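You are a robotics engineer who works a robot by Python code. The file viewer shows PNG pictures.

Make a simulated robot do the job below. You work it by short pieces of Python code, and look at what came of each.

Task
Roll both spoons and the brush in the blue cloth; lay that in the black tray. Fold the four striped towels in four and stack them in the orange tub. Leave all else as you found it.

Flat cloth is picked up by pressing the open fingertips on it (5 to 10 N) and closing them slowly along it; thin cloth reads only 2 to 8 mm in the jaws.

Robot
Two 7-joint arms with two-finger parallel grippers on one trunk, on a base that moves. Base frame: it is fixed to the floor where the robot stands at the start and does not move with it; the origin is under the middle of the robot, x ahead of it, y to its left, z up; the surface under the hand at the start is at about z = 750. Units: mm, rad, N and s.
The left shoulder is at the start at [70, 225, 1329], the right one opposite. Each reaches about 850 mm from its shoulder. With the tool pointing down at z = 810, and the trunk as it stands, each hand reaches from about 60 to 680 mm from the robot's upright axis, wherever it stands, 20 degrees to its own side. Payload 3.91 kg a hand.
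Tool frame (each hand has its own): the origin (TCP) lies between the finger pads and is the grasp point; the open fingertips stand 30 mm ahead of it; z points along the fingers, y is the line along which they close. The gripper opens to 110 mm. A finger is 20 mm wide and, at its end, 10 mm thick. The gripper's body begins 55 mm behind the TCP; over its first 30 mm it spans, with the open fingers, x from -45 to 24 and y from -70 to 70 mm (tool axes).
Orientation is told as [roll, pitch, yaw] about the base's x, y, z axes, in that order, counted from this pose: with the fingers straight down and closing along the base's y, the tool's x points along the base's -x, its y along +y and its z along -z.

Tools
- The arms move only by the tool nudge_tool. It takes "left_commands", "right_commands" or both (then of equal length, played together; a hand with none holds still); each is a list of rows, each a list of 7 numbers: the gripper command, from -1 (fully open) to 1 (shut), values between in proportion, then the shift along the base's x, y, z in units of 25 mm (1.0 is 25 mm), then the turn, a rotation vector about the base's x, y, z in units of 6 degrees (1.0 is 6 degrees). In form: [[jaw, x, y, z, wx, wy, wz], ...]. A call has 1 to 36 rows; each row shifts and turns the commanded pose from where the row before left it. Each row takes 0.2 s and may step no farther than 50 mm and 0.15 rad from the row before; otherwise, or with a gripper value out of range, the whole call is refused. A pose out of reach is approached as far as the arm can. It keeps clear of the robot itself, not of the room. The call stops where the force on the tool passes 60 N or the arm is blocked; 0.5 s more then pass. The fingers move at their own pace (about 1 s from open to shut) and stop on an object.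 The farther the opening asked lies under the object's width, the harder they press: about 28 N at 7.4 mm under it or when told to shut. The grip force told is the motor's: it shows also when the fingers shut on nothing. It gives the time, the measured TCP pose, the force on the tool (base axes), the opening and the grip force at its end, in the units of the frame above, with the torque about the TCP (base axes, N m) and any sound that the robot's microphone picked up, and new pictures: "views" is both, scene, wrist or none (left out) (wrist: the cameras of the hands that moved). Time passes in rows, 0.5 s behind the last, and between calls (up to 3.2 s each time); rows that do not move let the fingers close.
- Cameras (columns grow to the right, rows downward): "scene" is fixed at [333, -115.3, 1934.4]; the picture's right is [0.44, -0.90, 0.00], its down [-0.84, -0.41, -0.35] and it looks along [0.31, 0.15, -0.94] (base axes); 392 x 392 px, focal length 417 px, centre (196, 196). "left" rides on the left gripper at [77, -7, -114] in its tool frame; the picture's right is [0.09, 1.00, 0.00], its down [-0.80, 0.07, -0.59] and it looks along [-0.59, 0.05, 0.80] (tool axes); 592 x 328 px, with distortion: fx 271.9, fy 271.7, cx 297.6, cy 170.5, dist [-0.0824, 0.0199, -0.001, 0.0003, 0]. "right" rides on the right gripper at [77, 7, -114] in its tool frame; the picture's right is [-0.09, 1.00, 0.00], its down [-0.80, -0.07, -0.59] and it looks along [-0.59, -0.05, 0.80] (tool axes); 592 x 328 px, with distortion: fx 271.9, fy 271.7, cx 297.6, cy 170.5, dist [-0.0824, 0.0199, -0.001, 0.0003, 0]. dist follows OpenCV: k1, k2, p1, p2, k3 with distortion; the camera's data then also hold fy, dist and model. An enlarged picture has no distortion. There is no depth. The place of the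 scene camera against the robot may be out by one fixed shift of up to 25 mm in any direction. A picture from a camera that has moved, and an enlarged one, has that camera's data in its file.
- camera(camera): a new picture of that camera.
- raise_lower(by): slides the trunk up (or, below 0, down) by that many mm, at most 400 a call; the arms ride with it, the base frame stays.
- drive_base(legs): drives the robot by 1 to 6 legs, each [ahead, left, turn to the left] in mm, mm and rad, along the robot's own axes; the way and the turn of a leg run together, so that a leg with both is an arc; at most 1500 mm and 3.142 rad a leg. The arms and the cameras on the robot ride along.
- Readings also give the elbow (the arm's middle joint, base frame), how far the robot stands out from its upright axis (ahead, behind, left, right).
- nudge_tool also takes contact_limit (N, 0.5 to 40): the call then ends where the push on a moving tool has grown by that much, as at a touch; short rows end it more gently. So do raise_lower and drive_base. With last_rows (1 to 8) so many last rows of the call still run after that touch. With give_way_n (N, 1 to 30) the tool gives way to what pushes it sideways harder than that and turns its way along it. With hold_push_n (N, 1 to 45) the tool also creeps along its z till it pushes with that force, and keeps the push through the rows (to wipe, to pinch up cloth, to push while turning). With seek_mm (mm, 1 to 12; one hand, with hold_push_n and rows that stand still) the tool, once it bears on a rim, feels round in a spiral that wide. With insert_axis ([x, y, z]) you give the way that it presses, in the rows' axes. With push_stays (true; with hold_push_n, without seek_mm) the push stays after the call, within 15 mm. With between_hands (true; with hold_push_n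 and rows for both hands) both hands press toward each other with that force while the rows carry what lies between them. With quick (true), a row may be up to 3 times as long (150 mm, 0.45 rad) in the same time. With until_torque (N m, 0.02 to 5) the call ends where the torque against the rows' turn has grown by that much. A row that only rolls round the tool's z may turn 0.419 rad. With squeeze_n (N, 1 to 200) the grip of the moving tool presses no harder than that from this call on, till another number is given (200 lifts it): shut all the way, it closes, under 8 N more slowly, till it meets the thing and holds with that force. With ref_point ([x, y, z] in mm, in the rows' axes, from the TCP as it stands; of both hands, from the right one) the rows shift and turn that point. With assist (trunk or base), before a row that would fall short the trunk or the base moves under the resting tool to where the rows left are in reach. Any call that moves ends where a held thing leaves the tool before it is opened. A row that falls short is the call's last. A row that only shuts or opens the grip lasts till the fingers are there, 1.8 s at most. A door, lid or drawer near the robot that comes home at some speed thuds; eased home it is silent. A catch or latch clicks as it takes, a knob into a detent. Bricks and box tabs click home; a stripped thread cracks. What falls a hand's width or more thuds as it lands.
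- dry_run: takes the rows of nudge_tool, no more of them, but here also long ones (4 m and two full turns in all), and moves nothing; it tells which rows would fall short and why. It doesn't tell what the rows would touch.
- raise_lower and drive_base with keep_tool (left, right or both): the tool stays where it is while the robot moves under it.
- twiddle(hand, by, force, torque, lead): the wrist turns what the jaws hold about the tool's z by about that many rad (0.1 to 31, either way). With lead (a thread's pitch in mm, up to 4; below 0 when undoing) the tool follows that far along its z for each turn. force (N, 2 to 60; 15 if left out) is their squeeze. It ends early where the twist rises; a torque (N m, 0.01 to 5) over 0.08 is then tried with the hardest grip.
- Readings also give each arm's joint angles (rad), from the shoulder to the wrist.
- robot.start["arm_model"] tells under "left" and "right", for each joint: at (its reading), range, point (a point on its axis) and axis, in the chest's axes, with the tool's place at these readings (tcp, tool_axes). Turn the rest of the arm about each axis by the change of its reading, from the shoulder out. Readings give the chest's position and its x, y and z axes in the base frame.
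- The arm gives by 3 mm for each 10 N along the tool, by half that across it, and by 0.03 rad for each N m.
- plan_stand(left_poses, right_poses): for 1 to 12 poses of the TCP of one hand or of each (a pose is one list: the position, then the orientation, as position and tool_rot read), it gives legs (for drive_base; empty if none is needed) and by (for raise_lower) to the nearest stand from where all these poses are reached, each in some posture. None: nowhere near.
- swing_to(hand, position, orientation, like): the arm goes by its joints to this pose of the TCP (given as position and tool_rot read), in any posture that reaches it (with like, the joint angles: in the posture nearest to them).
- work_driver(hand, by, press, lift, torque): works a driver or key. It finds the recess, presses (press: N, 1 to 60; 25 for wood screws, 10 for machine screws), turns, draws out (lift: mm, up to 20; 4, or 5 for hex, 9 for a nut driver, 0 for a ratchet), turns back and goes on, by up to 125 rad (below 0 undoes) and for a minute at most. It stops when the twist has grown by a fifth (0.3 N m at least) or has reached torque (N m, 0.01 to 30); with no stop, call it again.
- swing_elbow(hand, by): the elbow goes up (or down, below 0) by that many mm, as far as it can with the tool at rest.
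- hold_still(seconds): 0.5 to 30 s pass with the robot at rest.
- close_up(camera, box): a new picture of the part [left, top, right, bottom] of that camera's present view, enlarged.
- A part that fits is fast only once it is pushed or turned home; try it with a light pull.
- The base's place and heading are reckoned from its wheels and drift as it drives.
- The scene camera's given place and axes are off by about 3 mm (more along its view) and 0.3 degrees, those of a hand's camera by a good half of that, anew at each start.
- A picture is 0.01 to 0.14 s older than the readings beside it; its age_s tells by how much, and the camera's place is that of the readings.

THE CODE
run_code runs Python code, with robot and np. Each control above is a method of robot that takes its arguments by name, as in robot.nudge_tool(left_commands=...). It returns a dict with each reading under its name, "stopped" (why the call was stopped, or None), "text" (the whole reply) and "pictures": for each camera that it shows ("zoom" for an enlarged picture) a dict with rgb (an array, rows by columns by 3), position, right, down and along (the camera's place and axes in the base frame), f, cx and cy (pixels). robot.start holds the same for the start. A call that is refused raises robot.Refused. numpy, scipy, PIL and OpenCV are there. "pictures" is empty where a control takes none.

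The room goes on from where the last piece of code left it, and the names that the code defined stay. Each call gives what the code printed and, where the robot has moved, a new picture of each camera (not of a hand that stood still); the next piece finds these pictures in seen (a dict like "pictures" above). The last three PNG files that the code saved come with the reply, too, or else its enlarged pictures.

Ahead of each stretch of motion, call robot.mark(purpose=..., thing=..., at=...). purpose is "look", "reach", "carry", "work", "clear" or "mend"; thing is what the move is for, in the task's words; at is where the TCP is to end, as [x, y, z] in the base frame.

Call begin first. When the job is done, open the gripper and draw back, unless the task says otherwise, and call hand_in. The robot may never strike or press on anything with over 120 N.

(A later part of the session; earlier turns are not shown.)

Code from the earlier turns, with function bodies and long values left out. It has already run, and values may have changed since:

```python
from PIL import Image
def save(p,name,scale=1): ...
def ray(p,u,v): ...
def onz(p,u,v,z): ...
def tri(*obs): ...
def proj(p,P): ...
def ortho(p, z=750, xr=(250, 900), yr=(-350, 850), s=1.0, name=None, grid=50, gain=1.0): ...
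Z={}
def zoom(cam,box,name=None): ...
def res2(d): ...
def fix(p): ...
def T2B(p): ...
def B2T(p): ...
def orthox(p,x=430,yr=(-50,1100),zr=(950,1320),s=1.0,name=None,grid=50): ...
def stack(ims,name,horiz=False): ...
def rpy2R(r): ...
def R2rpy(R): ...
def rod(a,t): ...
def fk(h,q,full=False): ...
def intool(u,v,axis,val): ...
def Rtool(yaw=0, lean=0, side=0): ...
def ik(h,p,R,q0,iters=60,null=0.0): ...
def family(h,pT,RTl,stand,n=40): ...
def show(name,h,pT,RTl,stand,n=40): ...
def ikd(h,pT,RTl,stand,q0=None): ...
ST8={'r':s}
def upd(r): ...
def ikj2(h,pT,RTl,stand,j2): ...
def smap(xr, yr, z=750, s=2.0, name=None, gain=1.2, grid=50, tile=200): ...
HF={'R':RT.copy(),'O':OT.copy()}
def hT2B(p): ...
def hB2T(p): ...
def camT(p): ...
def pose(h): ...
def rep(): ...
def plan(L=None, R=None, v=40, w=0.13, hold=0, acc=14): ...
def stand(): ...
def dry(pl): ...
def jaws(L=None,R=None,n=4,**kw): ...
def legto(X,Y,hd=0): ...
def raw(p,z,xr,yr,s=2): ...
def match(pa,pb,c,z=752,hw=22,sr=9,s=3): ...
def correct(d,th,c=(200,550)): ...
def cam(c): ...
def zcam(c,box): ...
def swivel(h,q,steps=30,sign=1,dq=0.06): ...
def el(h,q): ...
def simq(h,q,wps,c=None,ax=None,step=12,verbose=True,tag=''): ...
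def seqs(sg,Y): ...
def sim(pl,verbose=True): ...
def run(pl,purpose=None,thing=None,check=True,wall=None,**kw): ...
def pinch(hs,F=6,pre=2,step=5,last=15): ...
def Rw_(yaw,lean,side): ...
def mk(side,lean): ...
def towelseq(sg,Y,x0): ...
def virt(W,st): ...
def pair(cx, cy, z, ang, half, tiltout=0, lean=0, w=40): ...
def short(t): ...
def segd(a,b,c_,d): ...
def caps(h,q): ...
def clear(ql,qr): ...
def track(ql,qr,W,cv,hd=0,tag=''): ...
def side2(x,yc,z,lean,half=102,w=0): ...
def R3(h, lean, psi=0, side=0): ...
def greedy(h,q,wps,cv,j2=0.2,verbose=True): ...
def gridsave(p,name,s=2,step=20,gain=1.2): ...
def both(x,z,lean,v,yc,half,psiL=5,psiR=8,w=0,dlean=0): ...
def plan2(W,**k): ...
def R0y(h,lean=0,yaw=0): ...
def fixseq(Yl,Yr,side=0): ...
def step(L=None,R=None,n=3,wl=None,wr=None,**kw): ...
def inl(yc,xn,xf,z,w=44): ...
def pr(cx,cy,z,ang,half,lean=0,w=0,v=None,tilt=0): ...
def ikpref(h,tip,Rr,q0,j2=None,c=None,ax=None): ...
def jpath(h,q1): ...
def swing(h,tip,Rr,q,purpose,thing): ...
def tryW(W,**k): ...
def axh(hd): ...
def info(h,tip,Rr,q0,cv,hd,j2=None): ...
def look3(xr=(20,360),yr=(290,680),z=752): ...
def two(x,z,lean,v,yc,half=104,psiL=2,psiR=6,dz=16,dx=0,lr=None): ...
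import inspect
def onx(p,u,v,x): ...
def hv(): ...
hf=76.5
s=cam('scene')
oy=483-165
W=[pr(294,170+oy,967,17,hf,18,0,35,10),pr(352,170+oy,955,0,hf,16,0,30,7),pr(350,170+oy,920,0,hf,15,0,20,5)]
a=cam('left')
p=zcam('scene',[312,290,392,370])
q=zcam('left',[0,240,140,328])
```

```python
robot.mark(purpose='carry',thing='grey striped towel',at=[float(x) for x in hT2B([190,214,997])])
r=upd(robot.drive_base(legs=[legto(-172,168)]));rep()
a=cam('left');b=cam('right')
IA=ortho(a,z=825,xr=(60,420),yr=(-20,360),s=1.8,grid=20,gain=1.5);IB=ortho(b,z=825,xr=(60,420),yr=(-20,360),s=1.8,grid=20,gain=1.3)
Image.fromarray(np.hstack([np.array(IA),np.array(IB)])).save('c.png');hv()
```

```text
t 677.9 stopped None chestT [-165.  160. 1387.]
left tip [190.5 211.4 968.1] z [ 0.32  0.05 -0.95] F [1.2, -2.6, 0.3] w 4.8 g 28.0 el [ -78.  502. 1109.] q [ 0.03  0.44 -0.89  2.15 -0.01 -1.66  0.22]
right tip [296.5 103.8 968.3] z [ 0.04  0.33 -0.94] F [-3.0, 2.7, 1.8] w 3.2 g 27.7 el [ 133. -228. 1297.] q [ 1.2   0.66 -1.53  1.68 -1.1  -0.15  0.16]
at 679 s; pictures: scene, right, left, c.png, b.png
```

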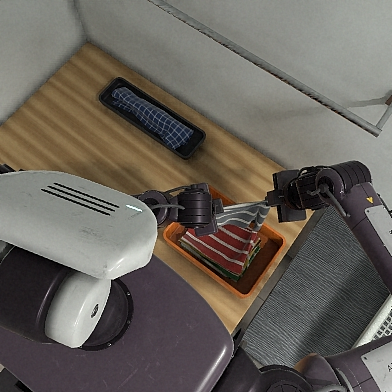

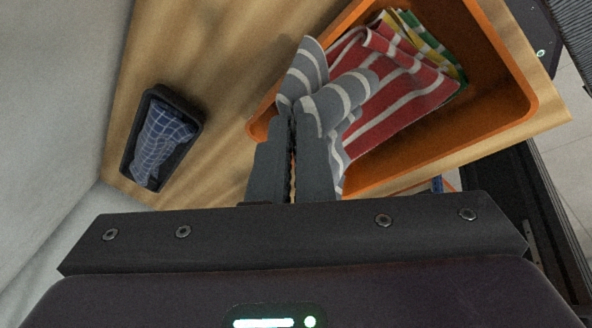

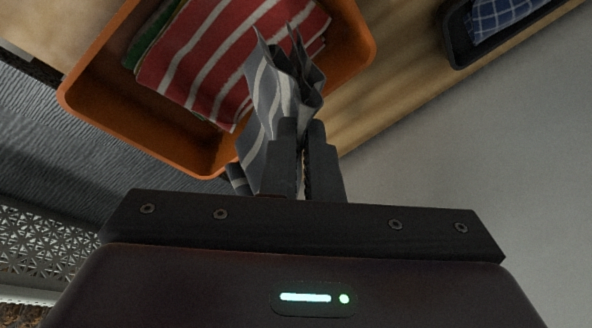

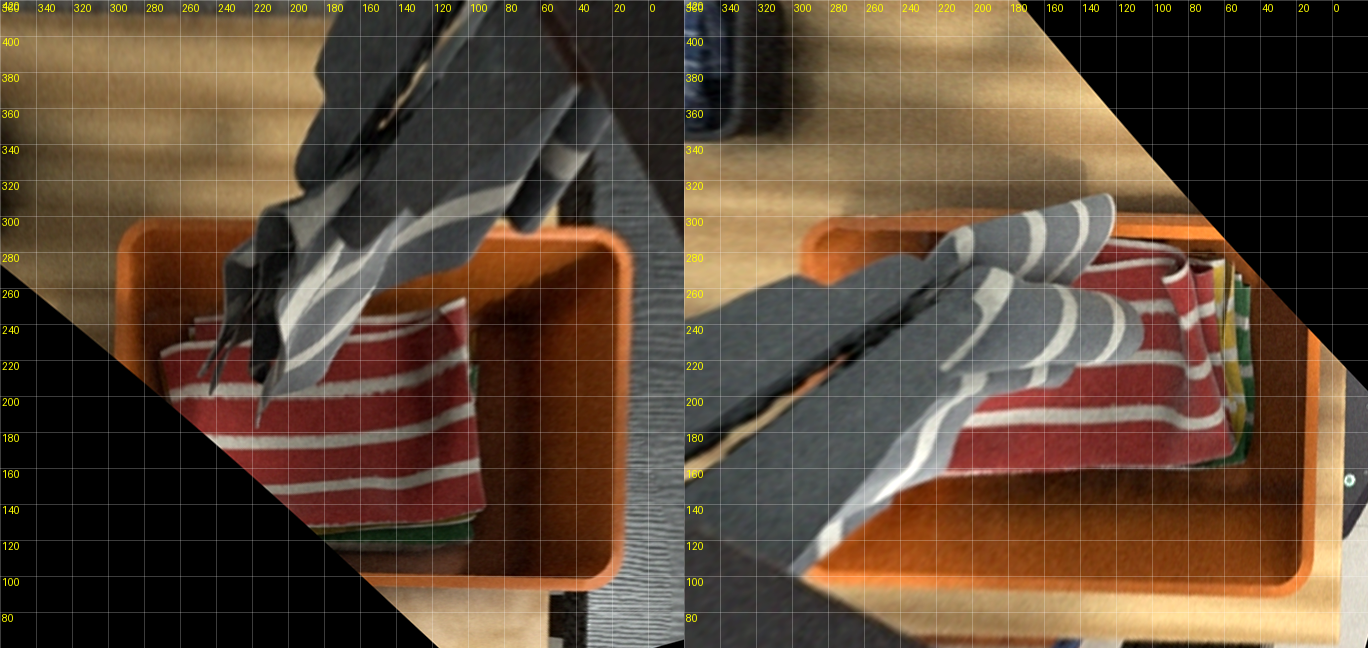

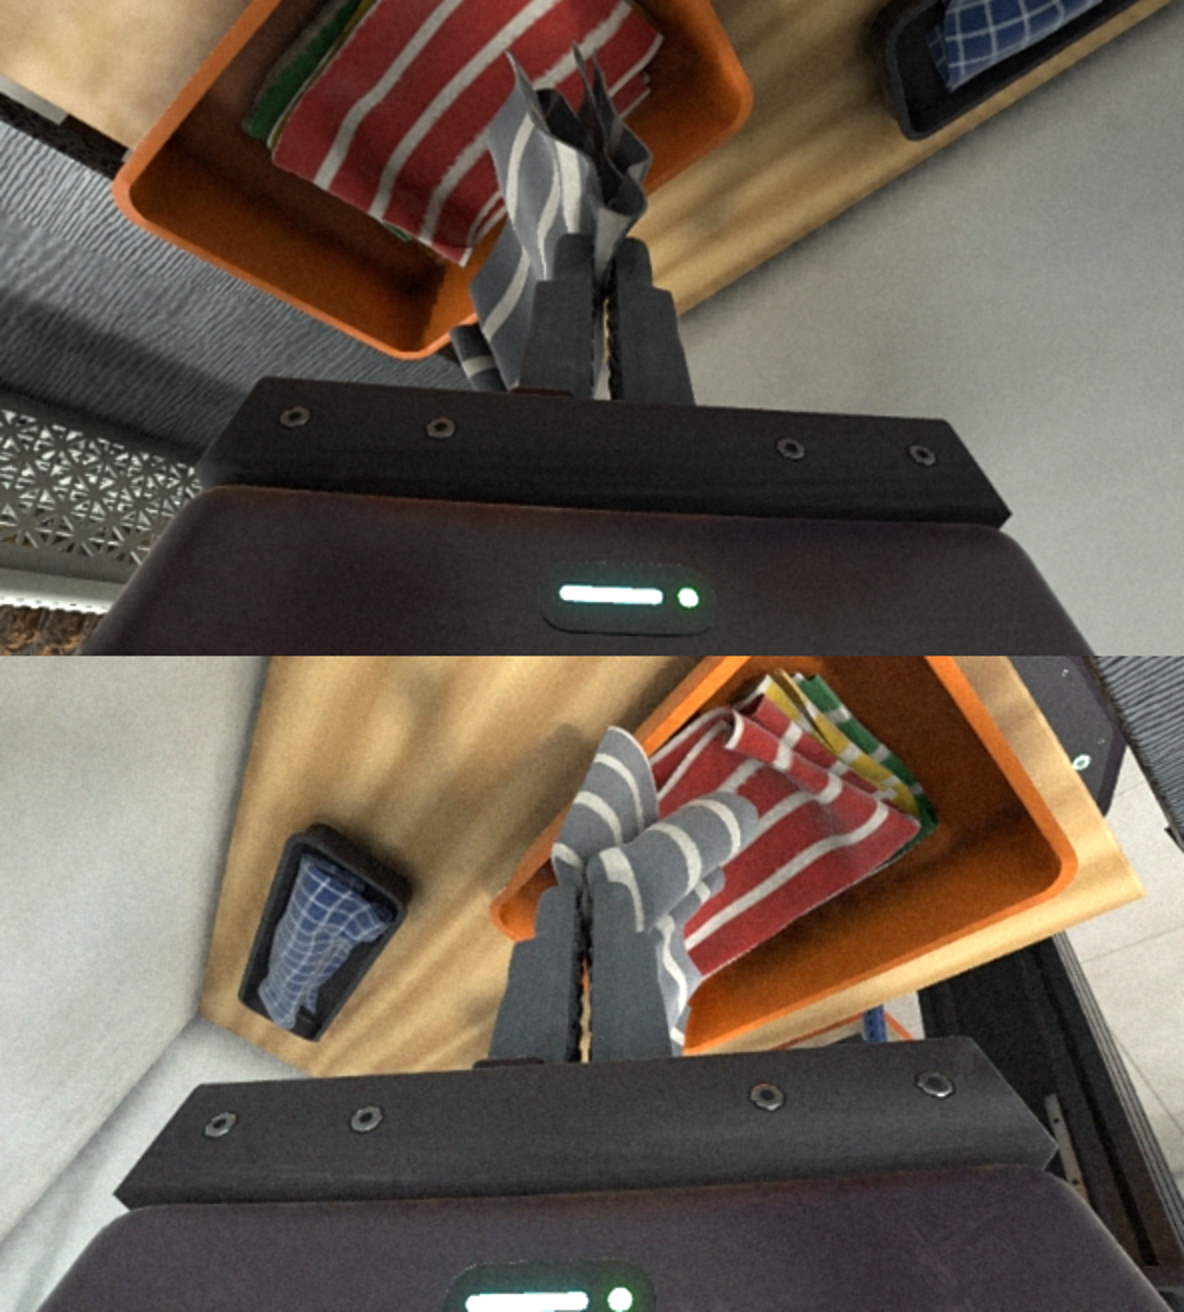

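```python
correct((-10,-10),0)
a=cam('left');b=cam('right')
IA=ortho(a,z=825,xr=(60,420),yr=(-20,360),s=1.8,grid=20,gain=1.5);IB=ortho(b,z=825,xr=(60,420),yr=(-20,360),s=1.8,grid=20,gain=1.3)
Image.fromarray(np.hstack([np.array(IA),np.array(IB)])).save('c.png')
IA=ortho(a,z=775,xr=(60,420),yr=(-20,360),s=1.8,grid=20,gain=1.5);IB=ortho(b,z=775,xr=(60,420),yr=(-20,360),s=1.8,grid=20,gain=1.3)
Image.fromarray(np.hstack([np.array(IA),np.array(IB)])).save('b.png')
rep()
W=[pr(302,170,970,17,hf,18,0,35,10),pr(356,172,965,0,hf,16,0,30,9)]
pl=tryW(W,w=0.11)
```

```text
t 677.9 stopped None chestT [-155.  170. 1387.]
left tip [200.5 221.4 968.1] z [ 0.32  0.05 -0.95] F [1.2, -2.6, 0.3] w 4.8 g 28.0 el [ -68.  512. 1109.] q [ 0.03  0.44 -0.89  2.15 -0.01 -1.66  0.22]
right tip [306.5 113.8 968.3] z [ 0.04  0.33 -0.94] F [-3.0, 2.7, 1.8] w 3.2 g 27.7 el [ 143. -218. 1297.] q [ 1.2   0.66 -1.53  1.68 -1.1  -0.15  0.16]
left rows 11 maxerr 0.2 margin 0.28 elbowY 358.0 505.0 elbowZmin 1087.0 qend [ 0.1  -0.12 -0.13  1.74 -0.47 -1.55 -0.95]
right rows 11 maxerr 0.3 margin 0.33 elbowY -236.0 -206.0 elbowZmin 1279.0 qend [ 1.14  0.59 -1.47  1.64 -1.13 -0.5   0.89]
   every row is in reach
at 679 s; pictures: scene, c.png, b.png
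```

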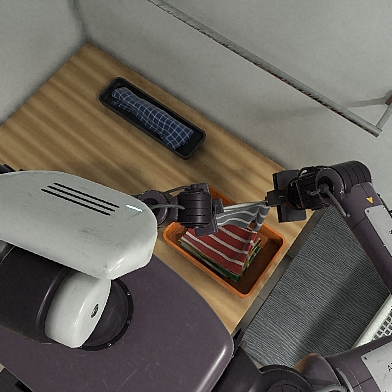

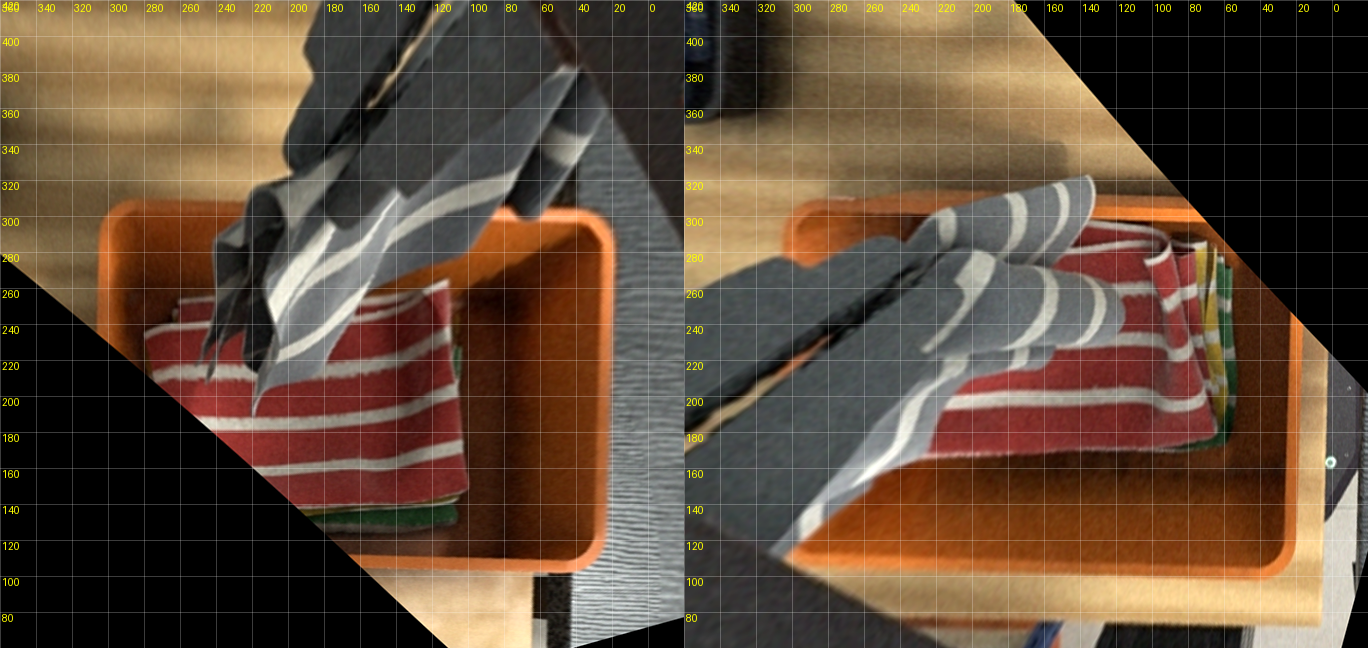

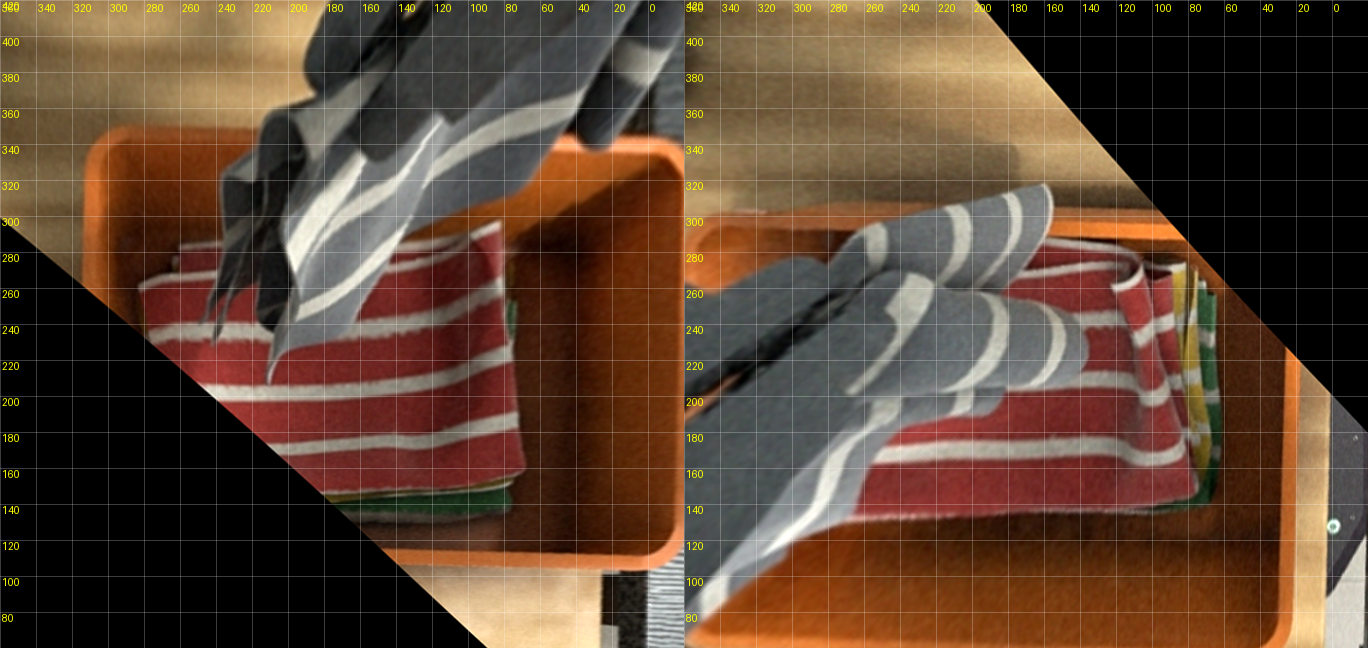

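```python
a=zcam('left',[130,50,290,138]);b=zcam('right',[330,0,490,88])
Image.fromarray(np.vstack([np.clip(a['rgb']*1.8,0,255).astype(np.uint8),np.clip(b['rgb']*1.3,0,255).astype(np.uint8)])).resize((1184,1312),Image.LANCZOS).save('b.png')
p=zcam('scene',[215,205,285,275]);Image.fromarray(p['rgb']).resize((980,980),Image.LANCZOS).save('a.png')
```

```text
at 679 s; pictures: b.png, a.png
```

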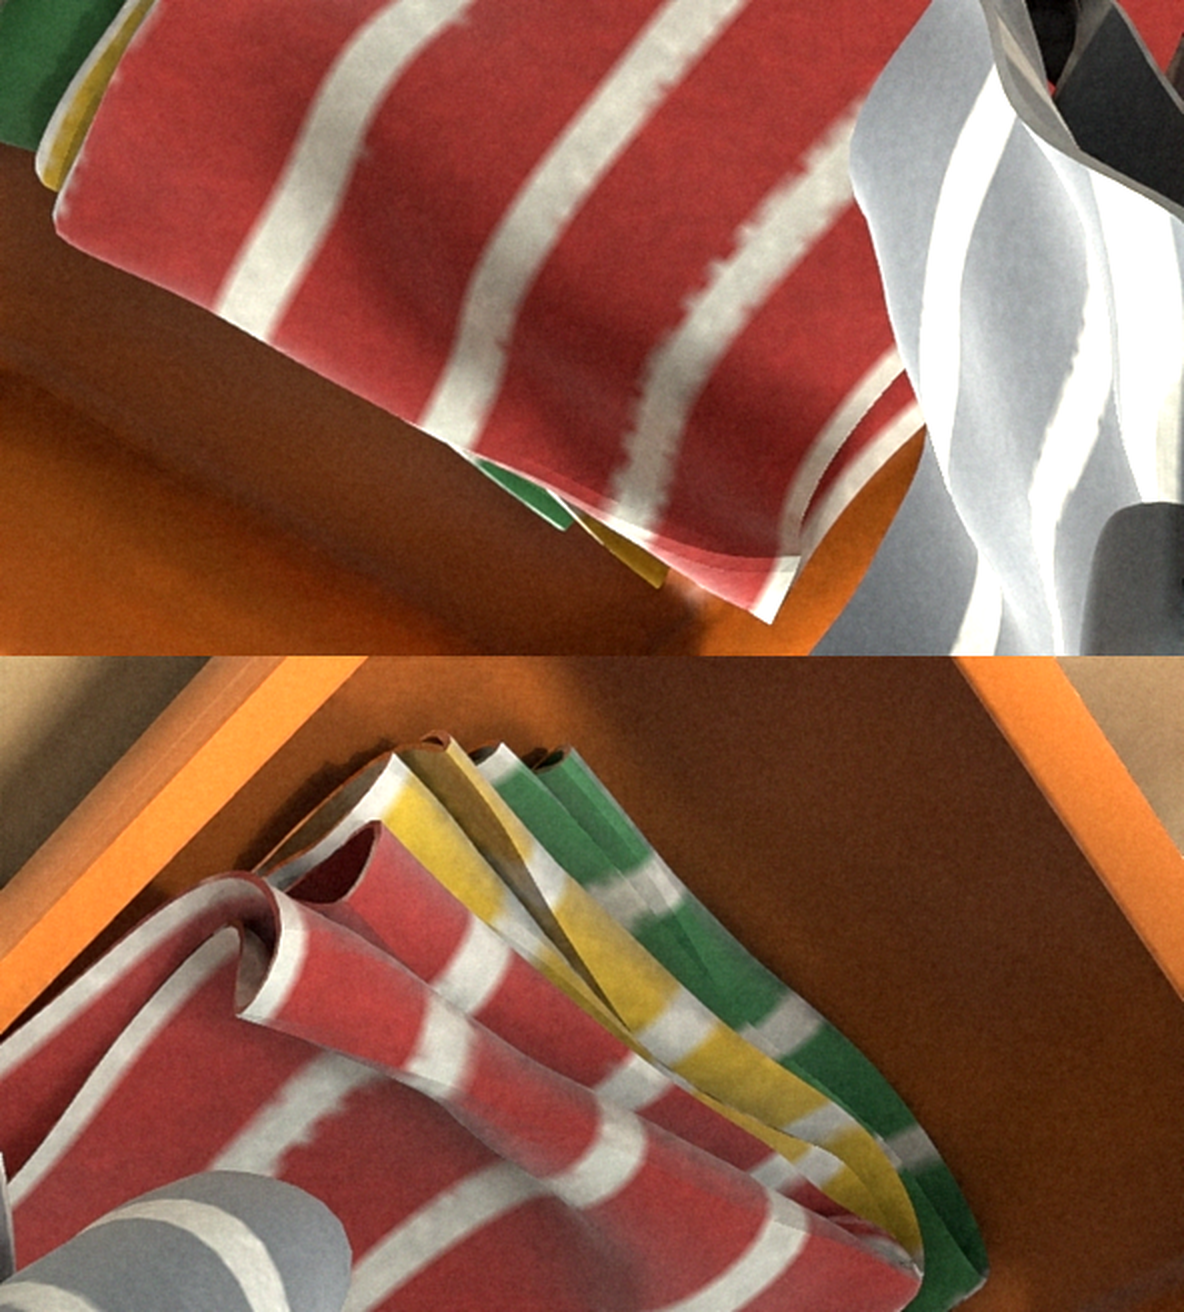

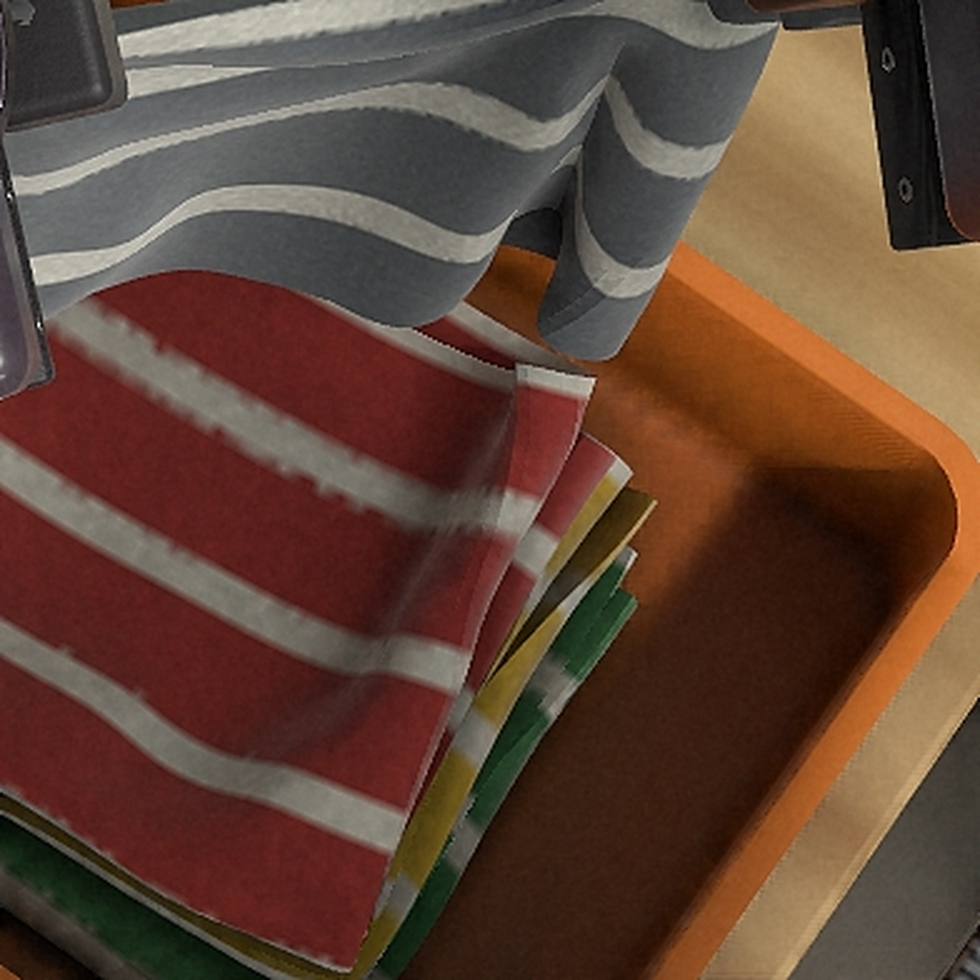

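```python
k=.4
print('tip',tri((p,517*k,367*k),(b,120,179.5),(a,400,279)))
print('outer bend',tri((b,152,122),(a,386,311)))
print('mid stripe top',tri((p,498*k,510*k),(b,218,214),(a,318,262)))
print('near corner',tri((p,350*k,972*k),(b,461,309),(a,28,115)))
print('lower half corner',tri((p,583*k,433*k),(b,188,83)))
print('yellow',tri((p,633*k,475*k),(b,197,49)),tri((p,657*k,502*k),(b,224,39),(a,331,293)))
print('flat part stripe',tri((p,180*k,380*k),(a,390,115)))
```

```text
tip (array([271.6, 113.5, 804.1]), [1.0, 1.9, 1.2])
outer bend (array([277.4,  97.4, 802.9]), [2.8, 2.8])
mid stripe top (array([244.3, 100.2, 806.1]), [1.3, 2.5, 1.9])
near corner (array([156.2,  73.1, 785. ]), [1.6, 1.8, 2.1])
lower half corner (array([273.1,  91.6, 784.7]), [5.1, 5.1])
yellow (array([275.5,  82.2, 777.9]), [1.4, 1.4]) (array([273.1,  76. , 777.7]), [1.3, 2.4, 1.4])
flat part stripe (array([224.5, 163.9, 811.7]), [3.6, 3.6])
at 679 s; pictures: none, as the robot has not moved
```

```python
W=[pr(306,170,972,17,hf,18,0,35,10),pr(362,172,968,0,hf,14,0,30,9)]
pl=tryW(W,w=0.11)
r=run(pl,'carry','grey striped towel');rep();hv()
a=zcam('left',[215,10,375,98]);Image.fromarray(np.clip(a['rgb']*2.3,0,255).astype(np.uint8)).resize((1480,820),Image.LANCZOS).save('c.png')
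```

```text
left rows 11 maxerr 0.2 margin 0.25 elbowY 348.0 505.0 elbowZmin 1087.0 qend [ 0.14 -0.15 -0.11  1.7  -0.46 -1.59 -0.98]
right rows 11 maxerr 0.1 margin 0.3 elbowY -235.0 -200.0 elbowZmin 1283.0 qend [ 1.16  0.57 -1.46  1.59 -1.17 -0.45  0.88]
   every row is in reach
t 681.7 stopped None chestT [-154.  175. 1387.]
left tip [361.2 249.4 968.2] z [ 0.24 -0.15 -0.96] F [-1.1, -0.9, -1.7] w 4.4 g 28.4 el [ -34.  352. 1095.] q [ 0.12 -0.16 -0.11  1.72 -0.47 -1.6  -0.96]
right tip [361.7  97.4 968.1] z [ 0.24  0.15 -0.96] F [-0.2, 1.2, -0.4] w 3.2 g 28.2 el [ 149. -199. 1281.] q [ 1.14  0.58 -1.44  1.61 -1.18 -0.47  0.89]
at 682 s; pictures: scene, right, left, b.png, c.png
```

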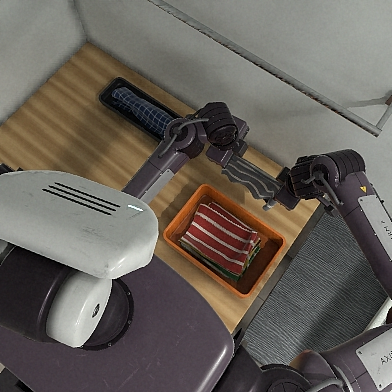

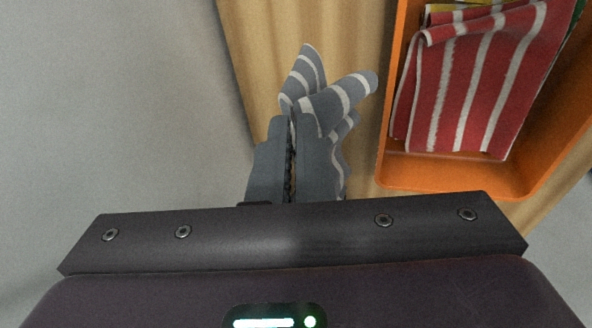

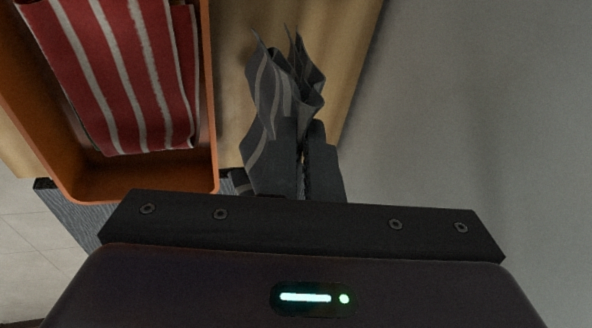

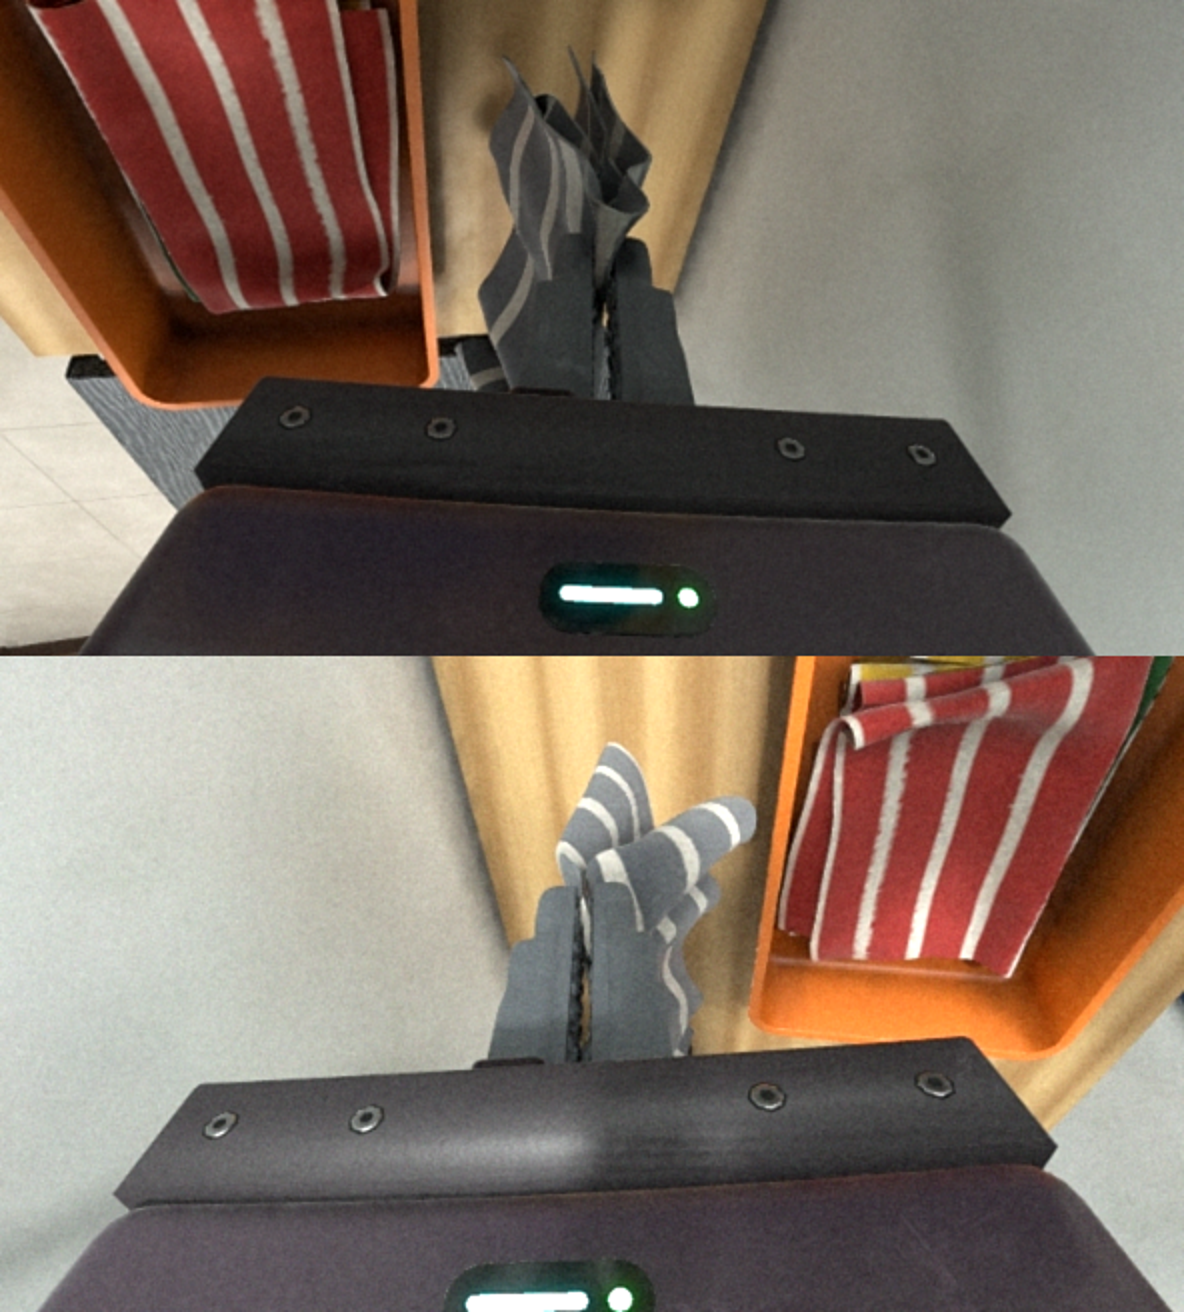

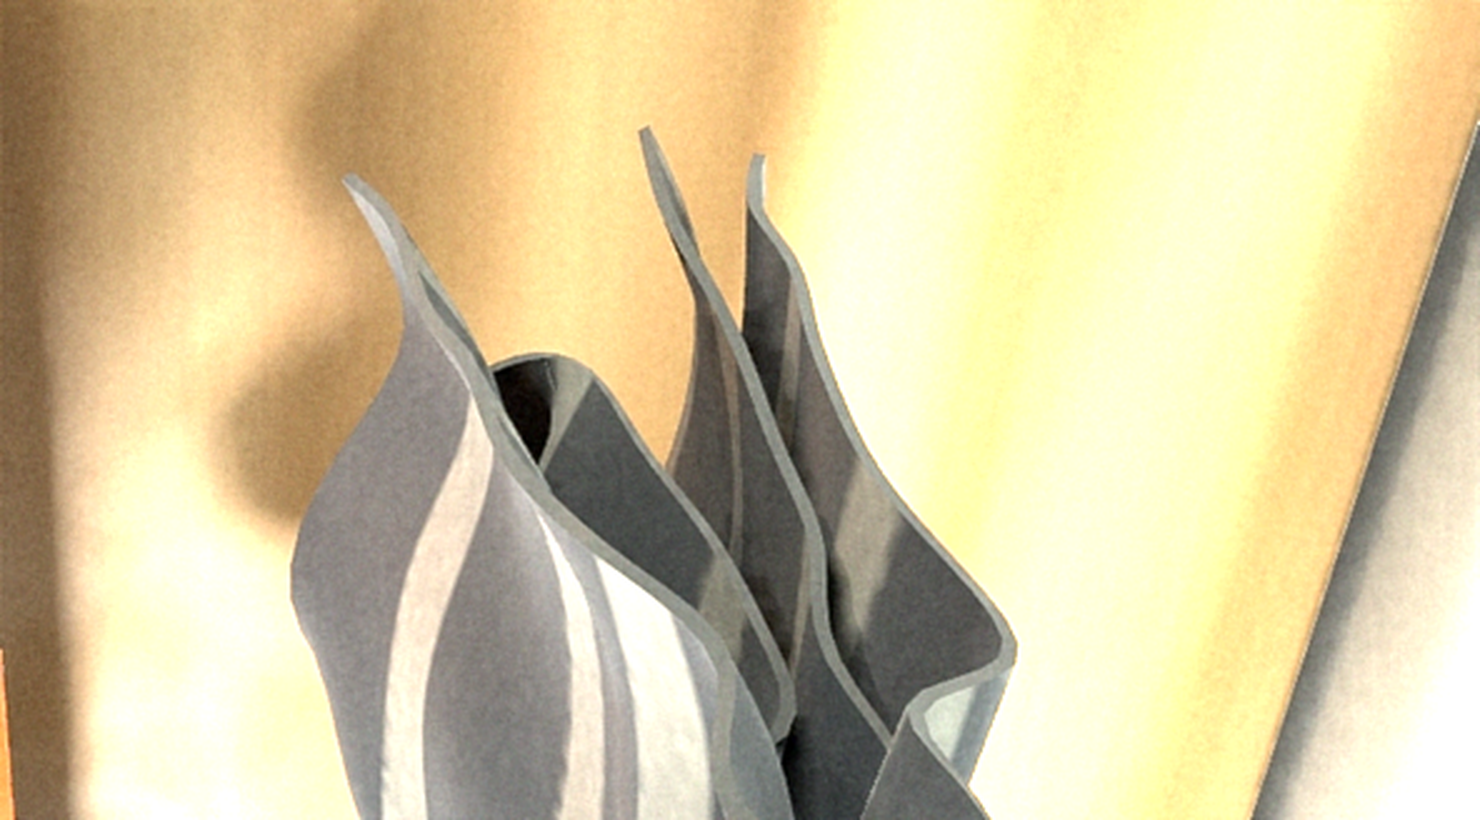

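```python
def rowsT(ds,j=1.0):return [[j,*map(float,HF['R']@np.array(d,float)/25),0,0,0] for d in ds]
sh=rowsT([(6,0,50),(0,0,-85),(0,0,85),(0,0,-85),(-6,0,35),(0,0,0),(0,0,0)])
print(robot.dry_run(left_commands=sh,right_commands=sh)['text'])
robot.mark(purpose='mend',thing='grey striped towel',at=[float(x) for x in ST8['r']['left_position']])
r=upd(robot.nudge_tool(left_commands=sh,right_commands=sh,quick=True));rep();hv()
a=zcam('left',[215,10,375,98]);Image.fromarray(np.clip(a['rgb']*2.3,0,255).astype(np.uint8)).resize((1480,820),Image.LANCZOS).save('c.png')
```

```text
every row is in reach
t 684.2 stopped None chestT [-153.  175. 1387.]
left tip [362.4 249.7 967.7] z [ 0.24 -0.15 -0.96] F [-0.8, -1.9, 0.6] w 4.4 g 28.1 el [ -38.  357. 1094.] q [ 0.11 -0.13 -0.2   1.74 -0.1  -1.59 -1.25]
right tip [362.1  97.7 968.1] z [ 0.24  0.15 -0.96] F [-0.7, -0.8, 0.7] w 3.2 g 27.8 el [ 154. -200. 1295.] q [ 1.21  0.59 -1.52  1.62 -1.14 -0.42  0.92]
at 686 s; pictures: scene, b.png, c.png
```

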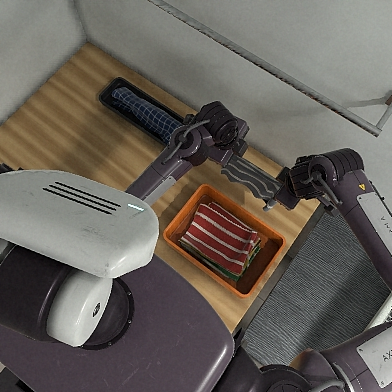

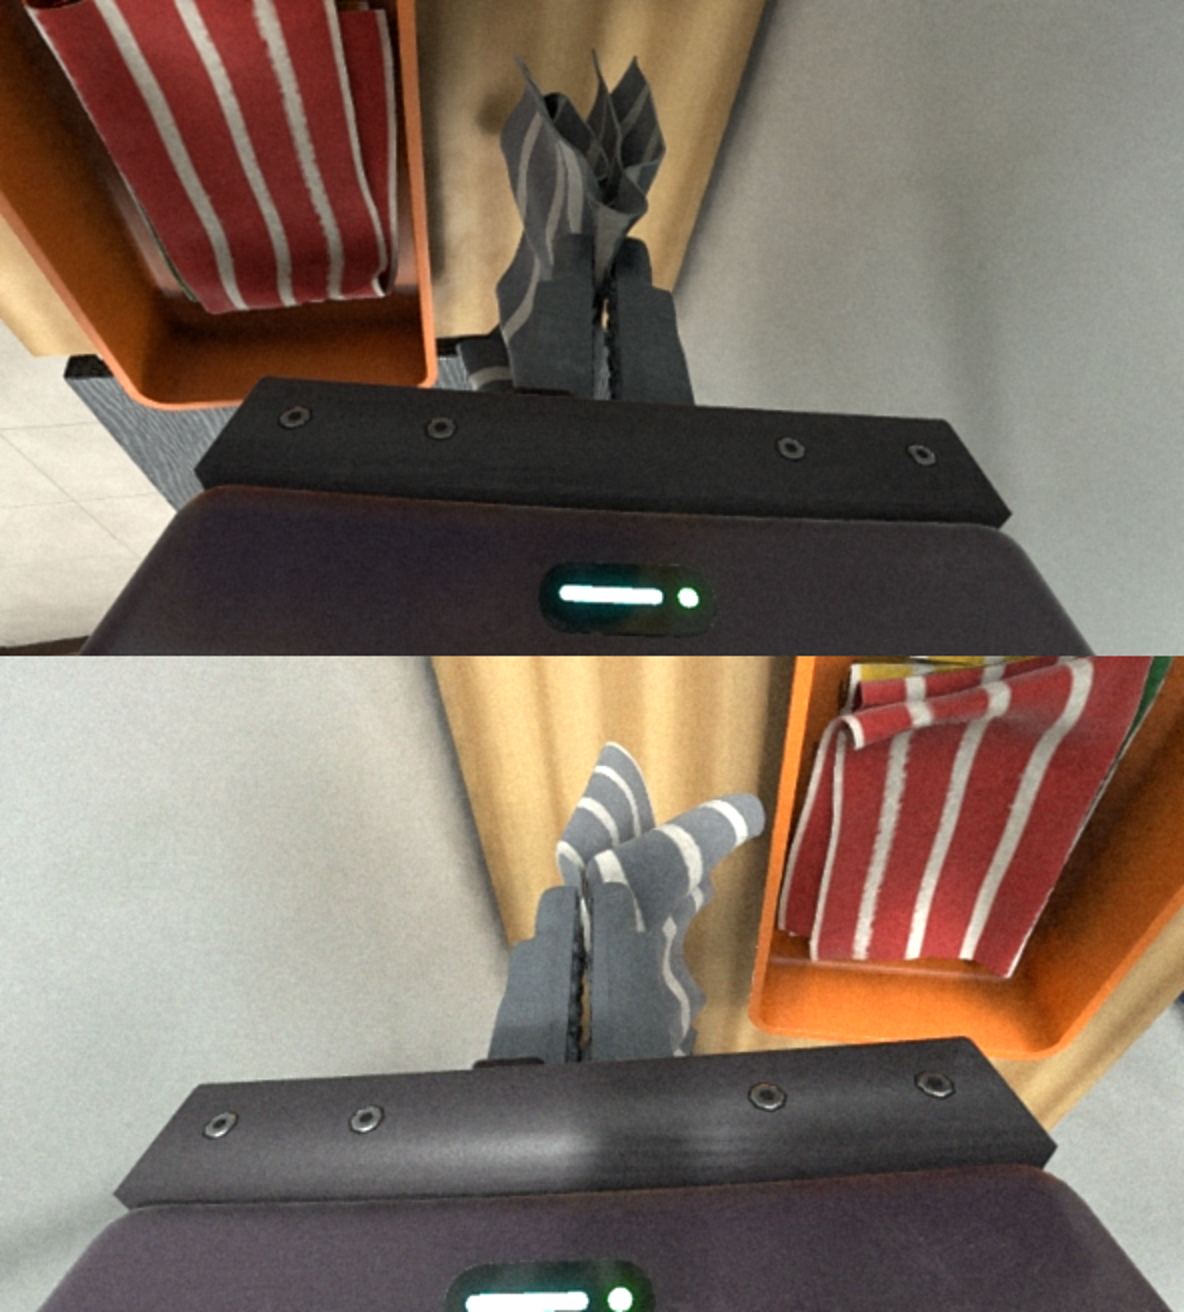

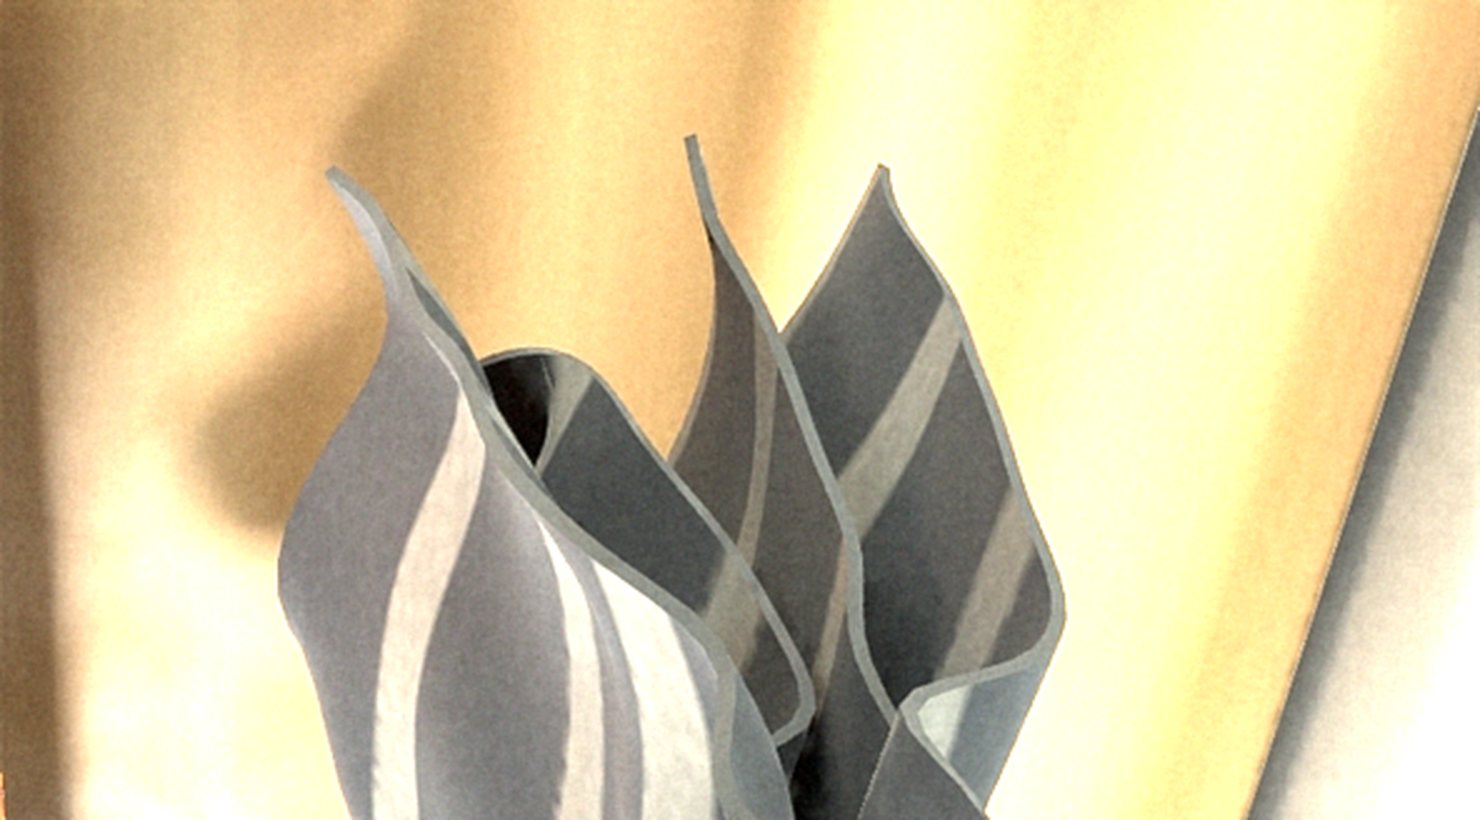

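```python
yc=172
W=[pr(360,yc,922,0,hf,14,0,20,6),pr(342,yc,899,0,hf,14,0,16,4),pr(290,yc,874,0,hf,12,0,18,3),pr(241,yc,849,0,hf,10,0,16,2)]
pl=tryW(W,w=0.11)
r=run(pl,'carry','grey striped towel');rep();hv()
p=zcam('scene',[170,160,310,300]);Image.fromarray(p['rgb']).resize((980,980),Image.LANCZOS).save('a.png')
```

```text
left rows 12 maxerr 0.4 margin 0.27 elbowY 356.0 431.0 elbowZmin 1086.0 qend [-0.14  0.14 -0.5   1.75  0.03 -1.39 -1.07]
right rows 12 maxerr 0.4 margin 0.33 elbowY -198.0 -179.0 elbowZmin 1238.0 qend [ 0.99  0.54 -1.71  1.66 -1.01 -0.66  0.97]
   every row is in reach
t 688.4 stopped None chestT [-155.  175. 1387.]
left tip [240.7 249.1 849.1] z [ 0.17 -0.04 -0.98] F [-0.3, 0.0, 0.5] w 4.4 g 28.5 el [-115.  434. 1089.] q [-0.14  0.14 -0.5   1.76 -0.   -1.39 -1.05]
right tip [240.6  95.6 849.4] z [ 0.18  0.03 -0.98] F [-1.1, 0.4, 1.4] w 3.2 g 27.7 el [ 131. -188. 1237.] q [ 0.98  0.54 -1.7   1.68 -1.02 -0.68  0.97]
at 689 s; pictures: scene, right, left, b.png, a.png
```

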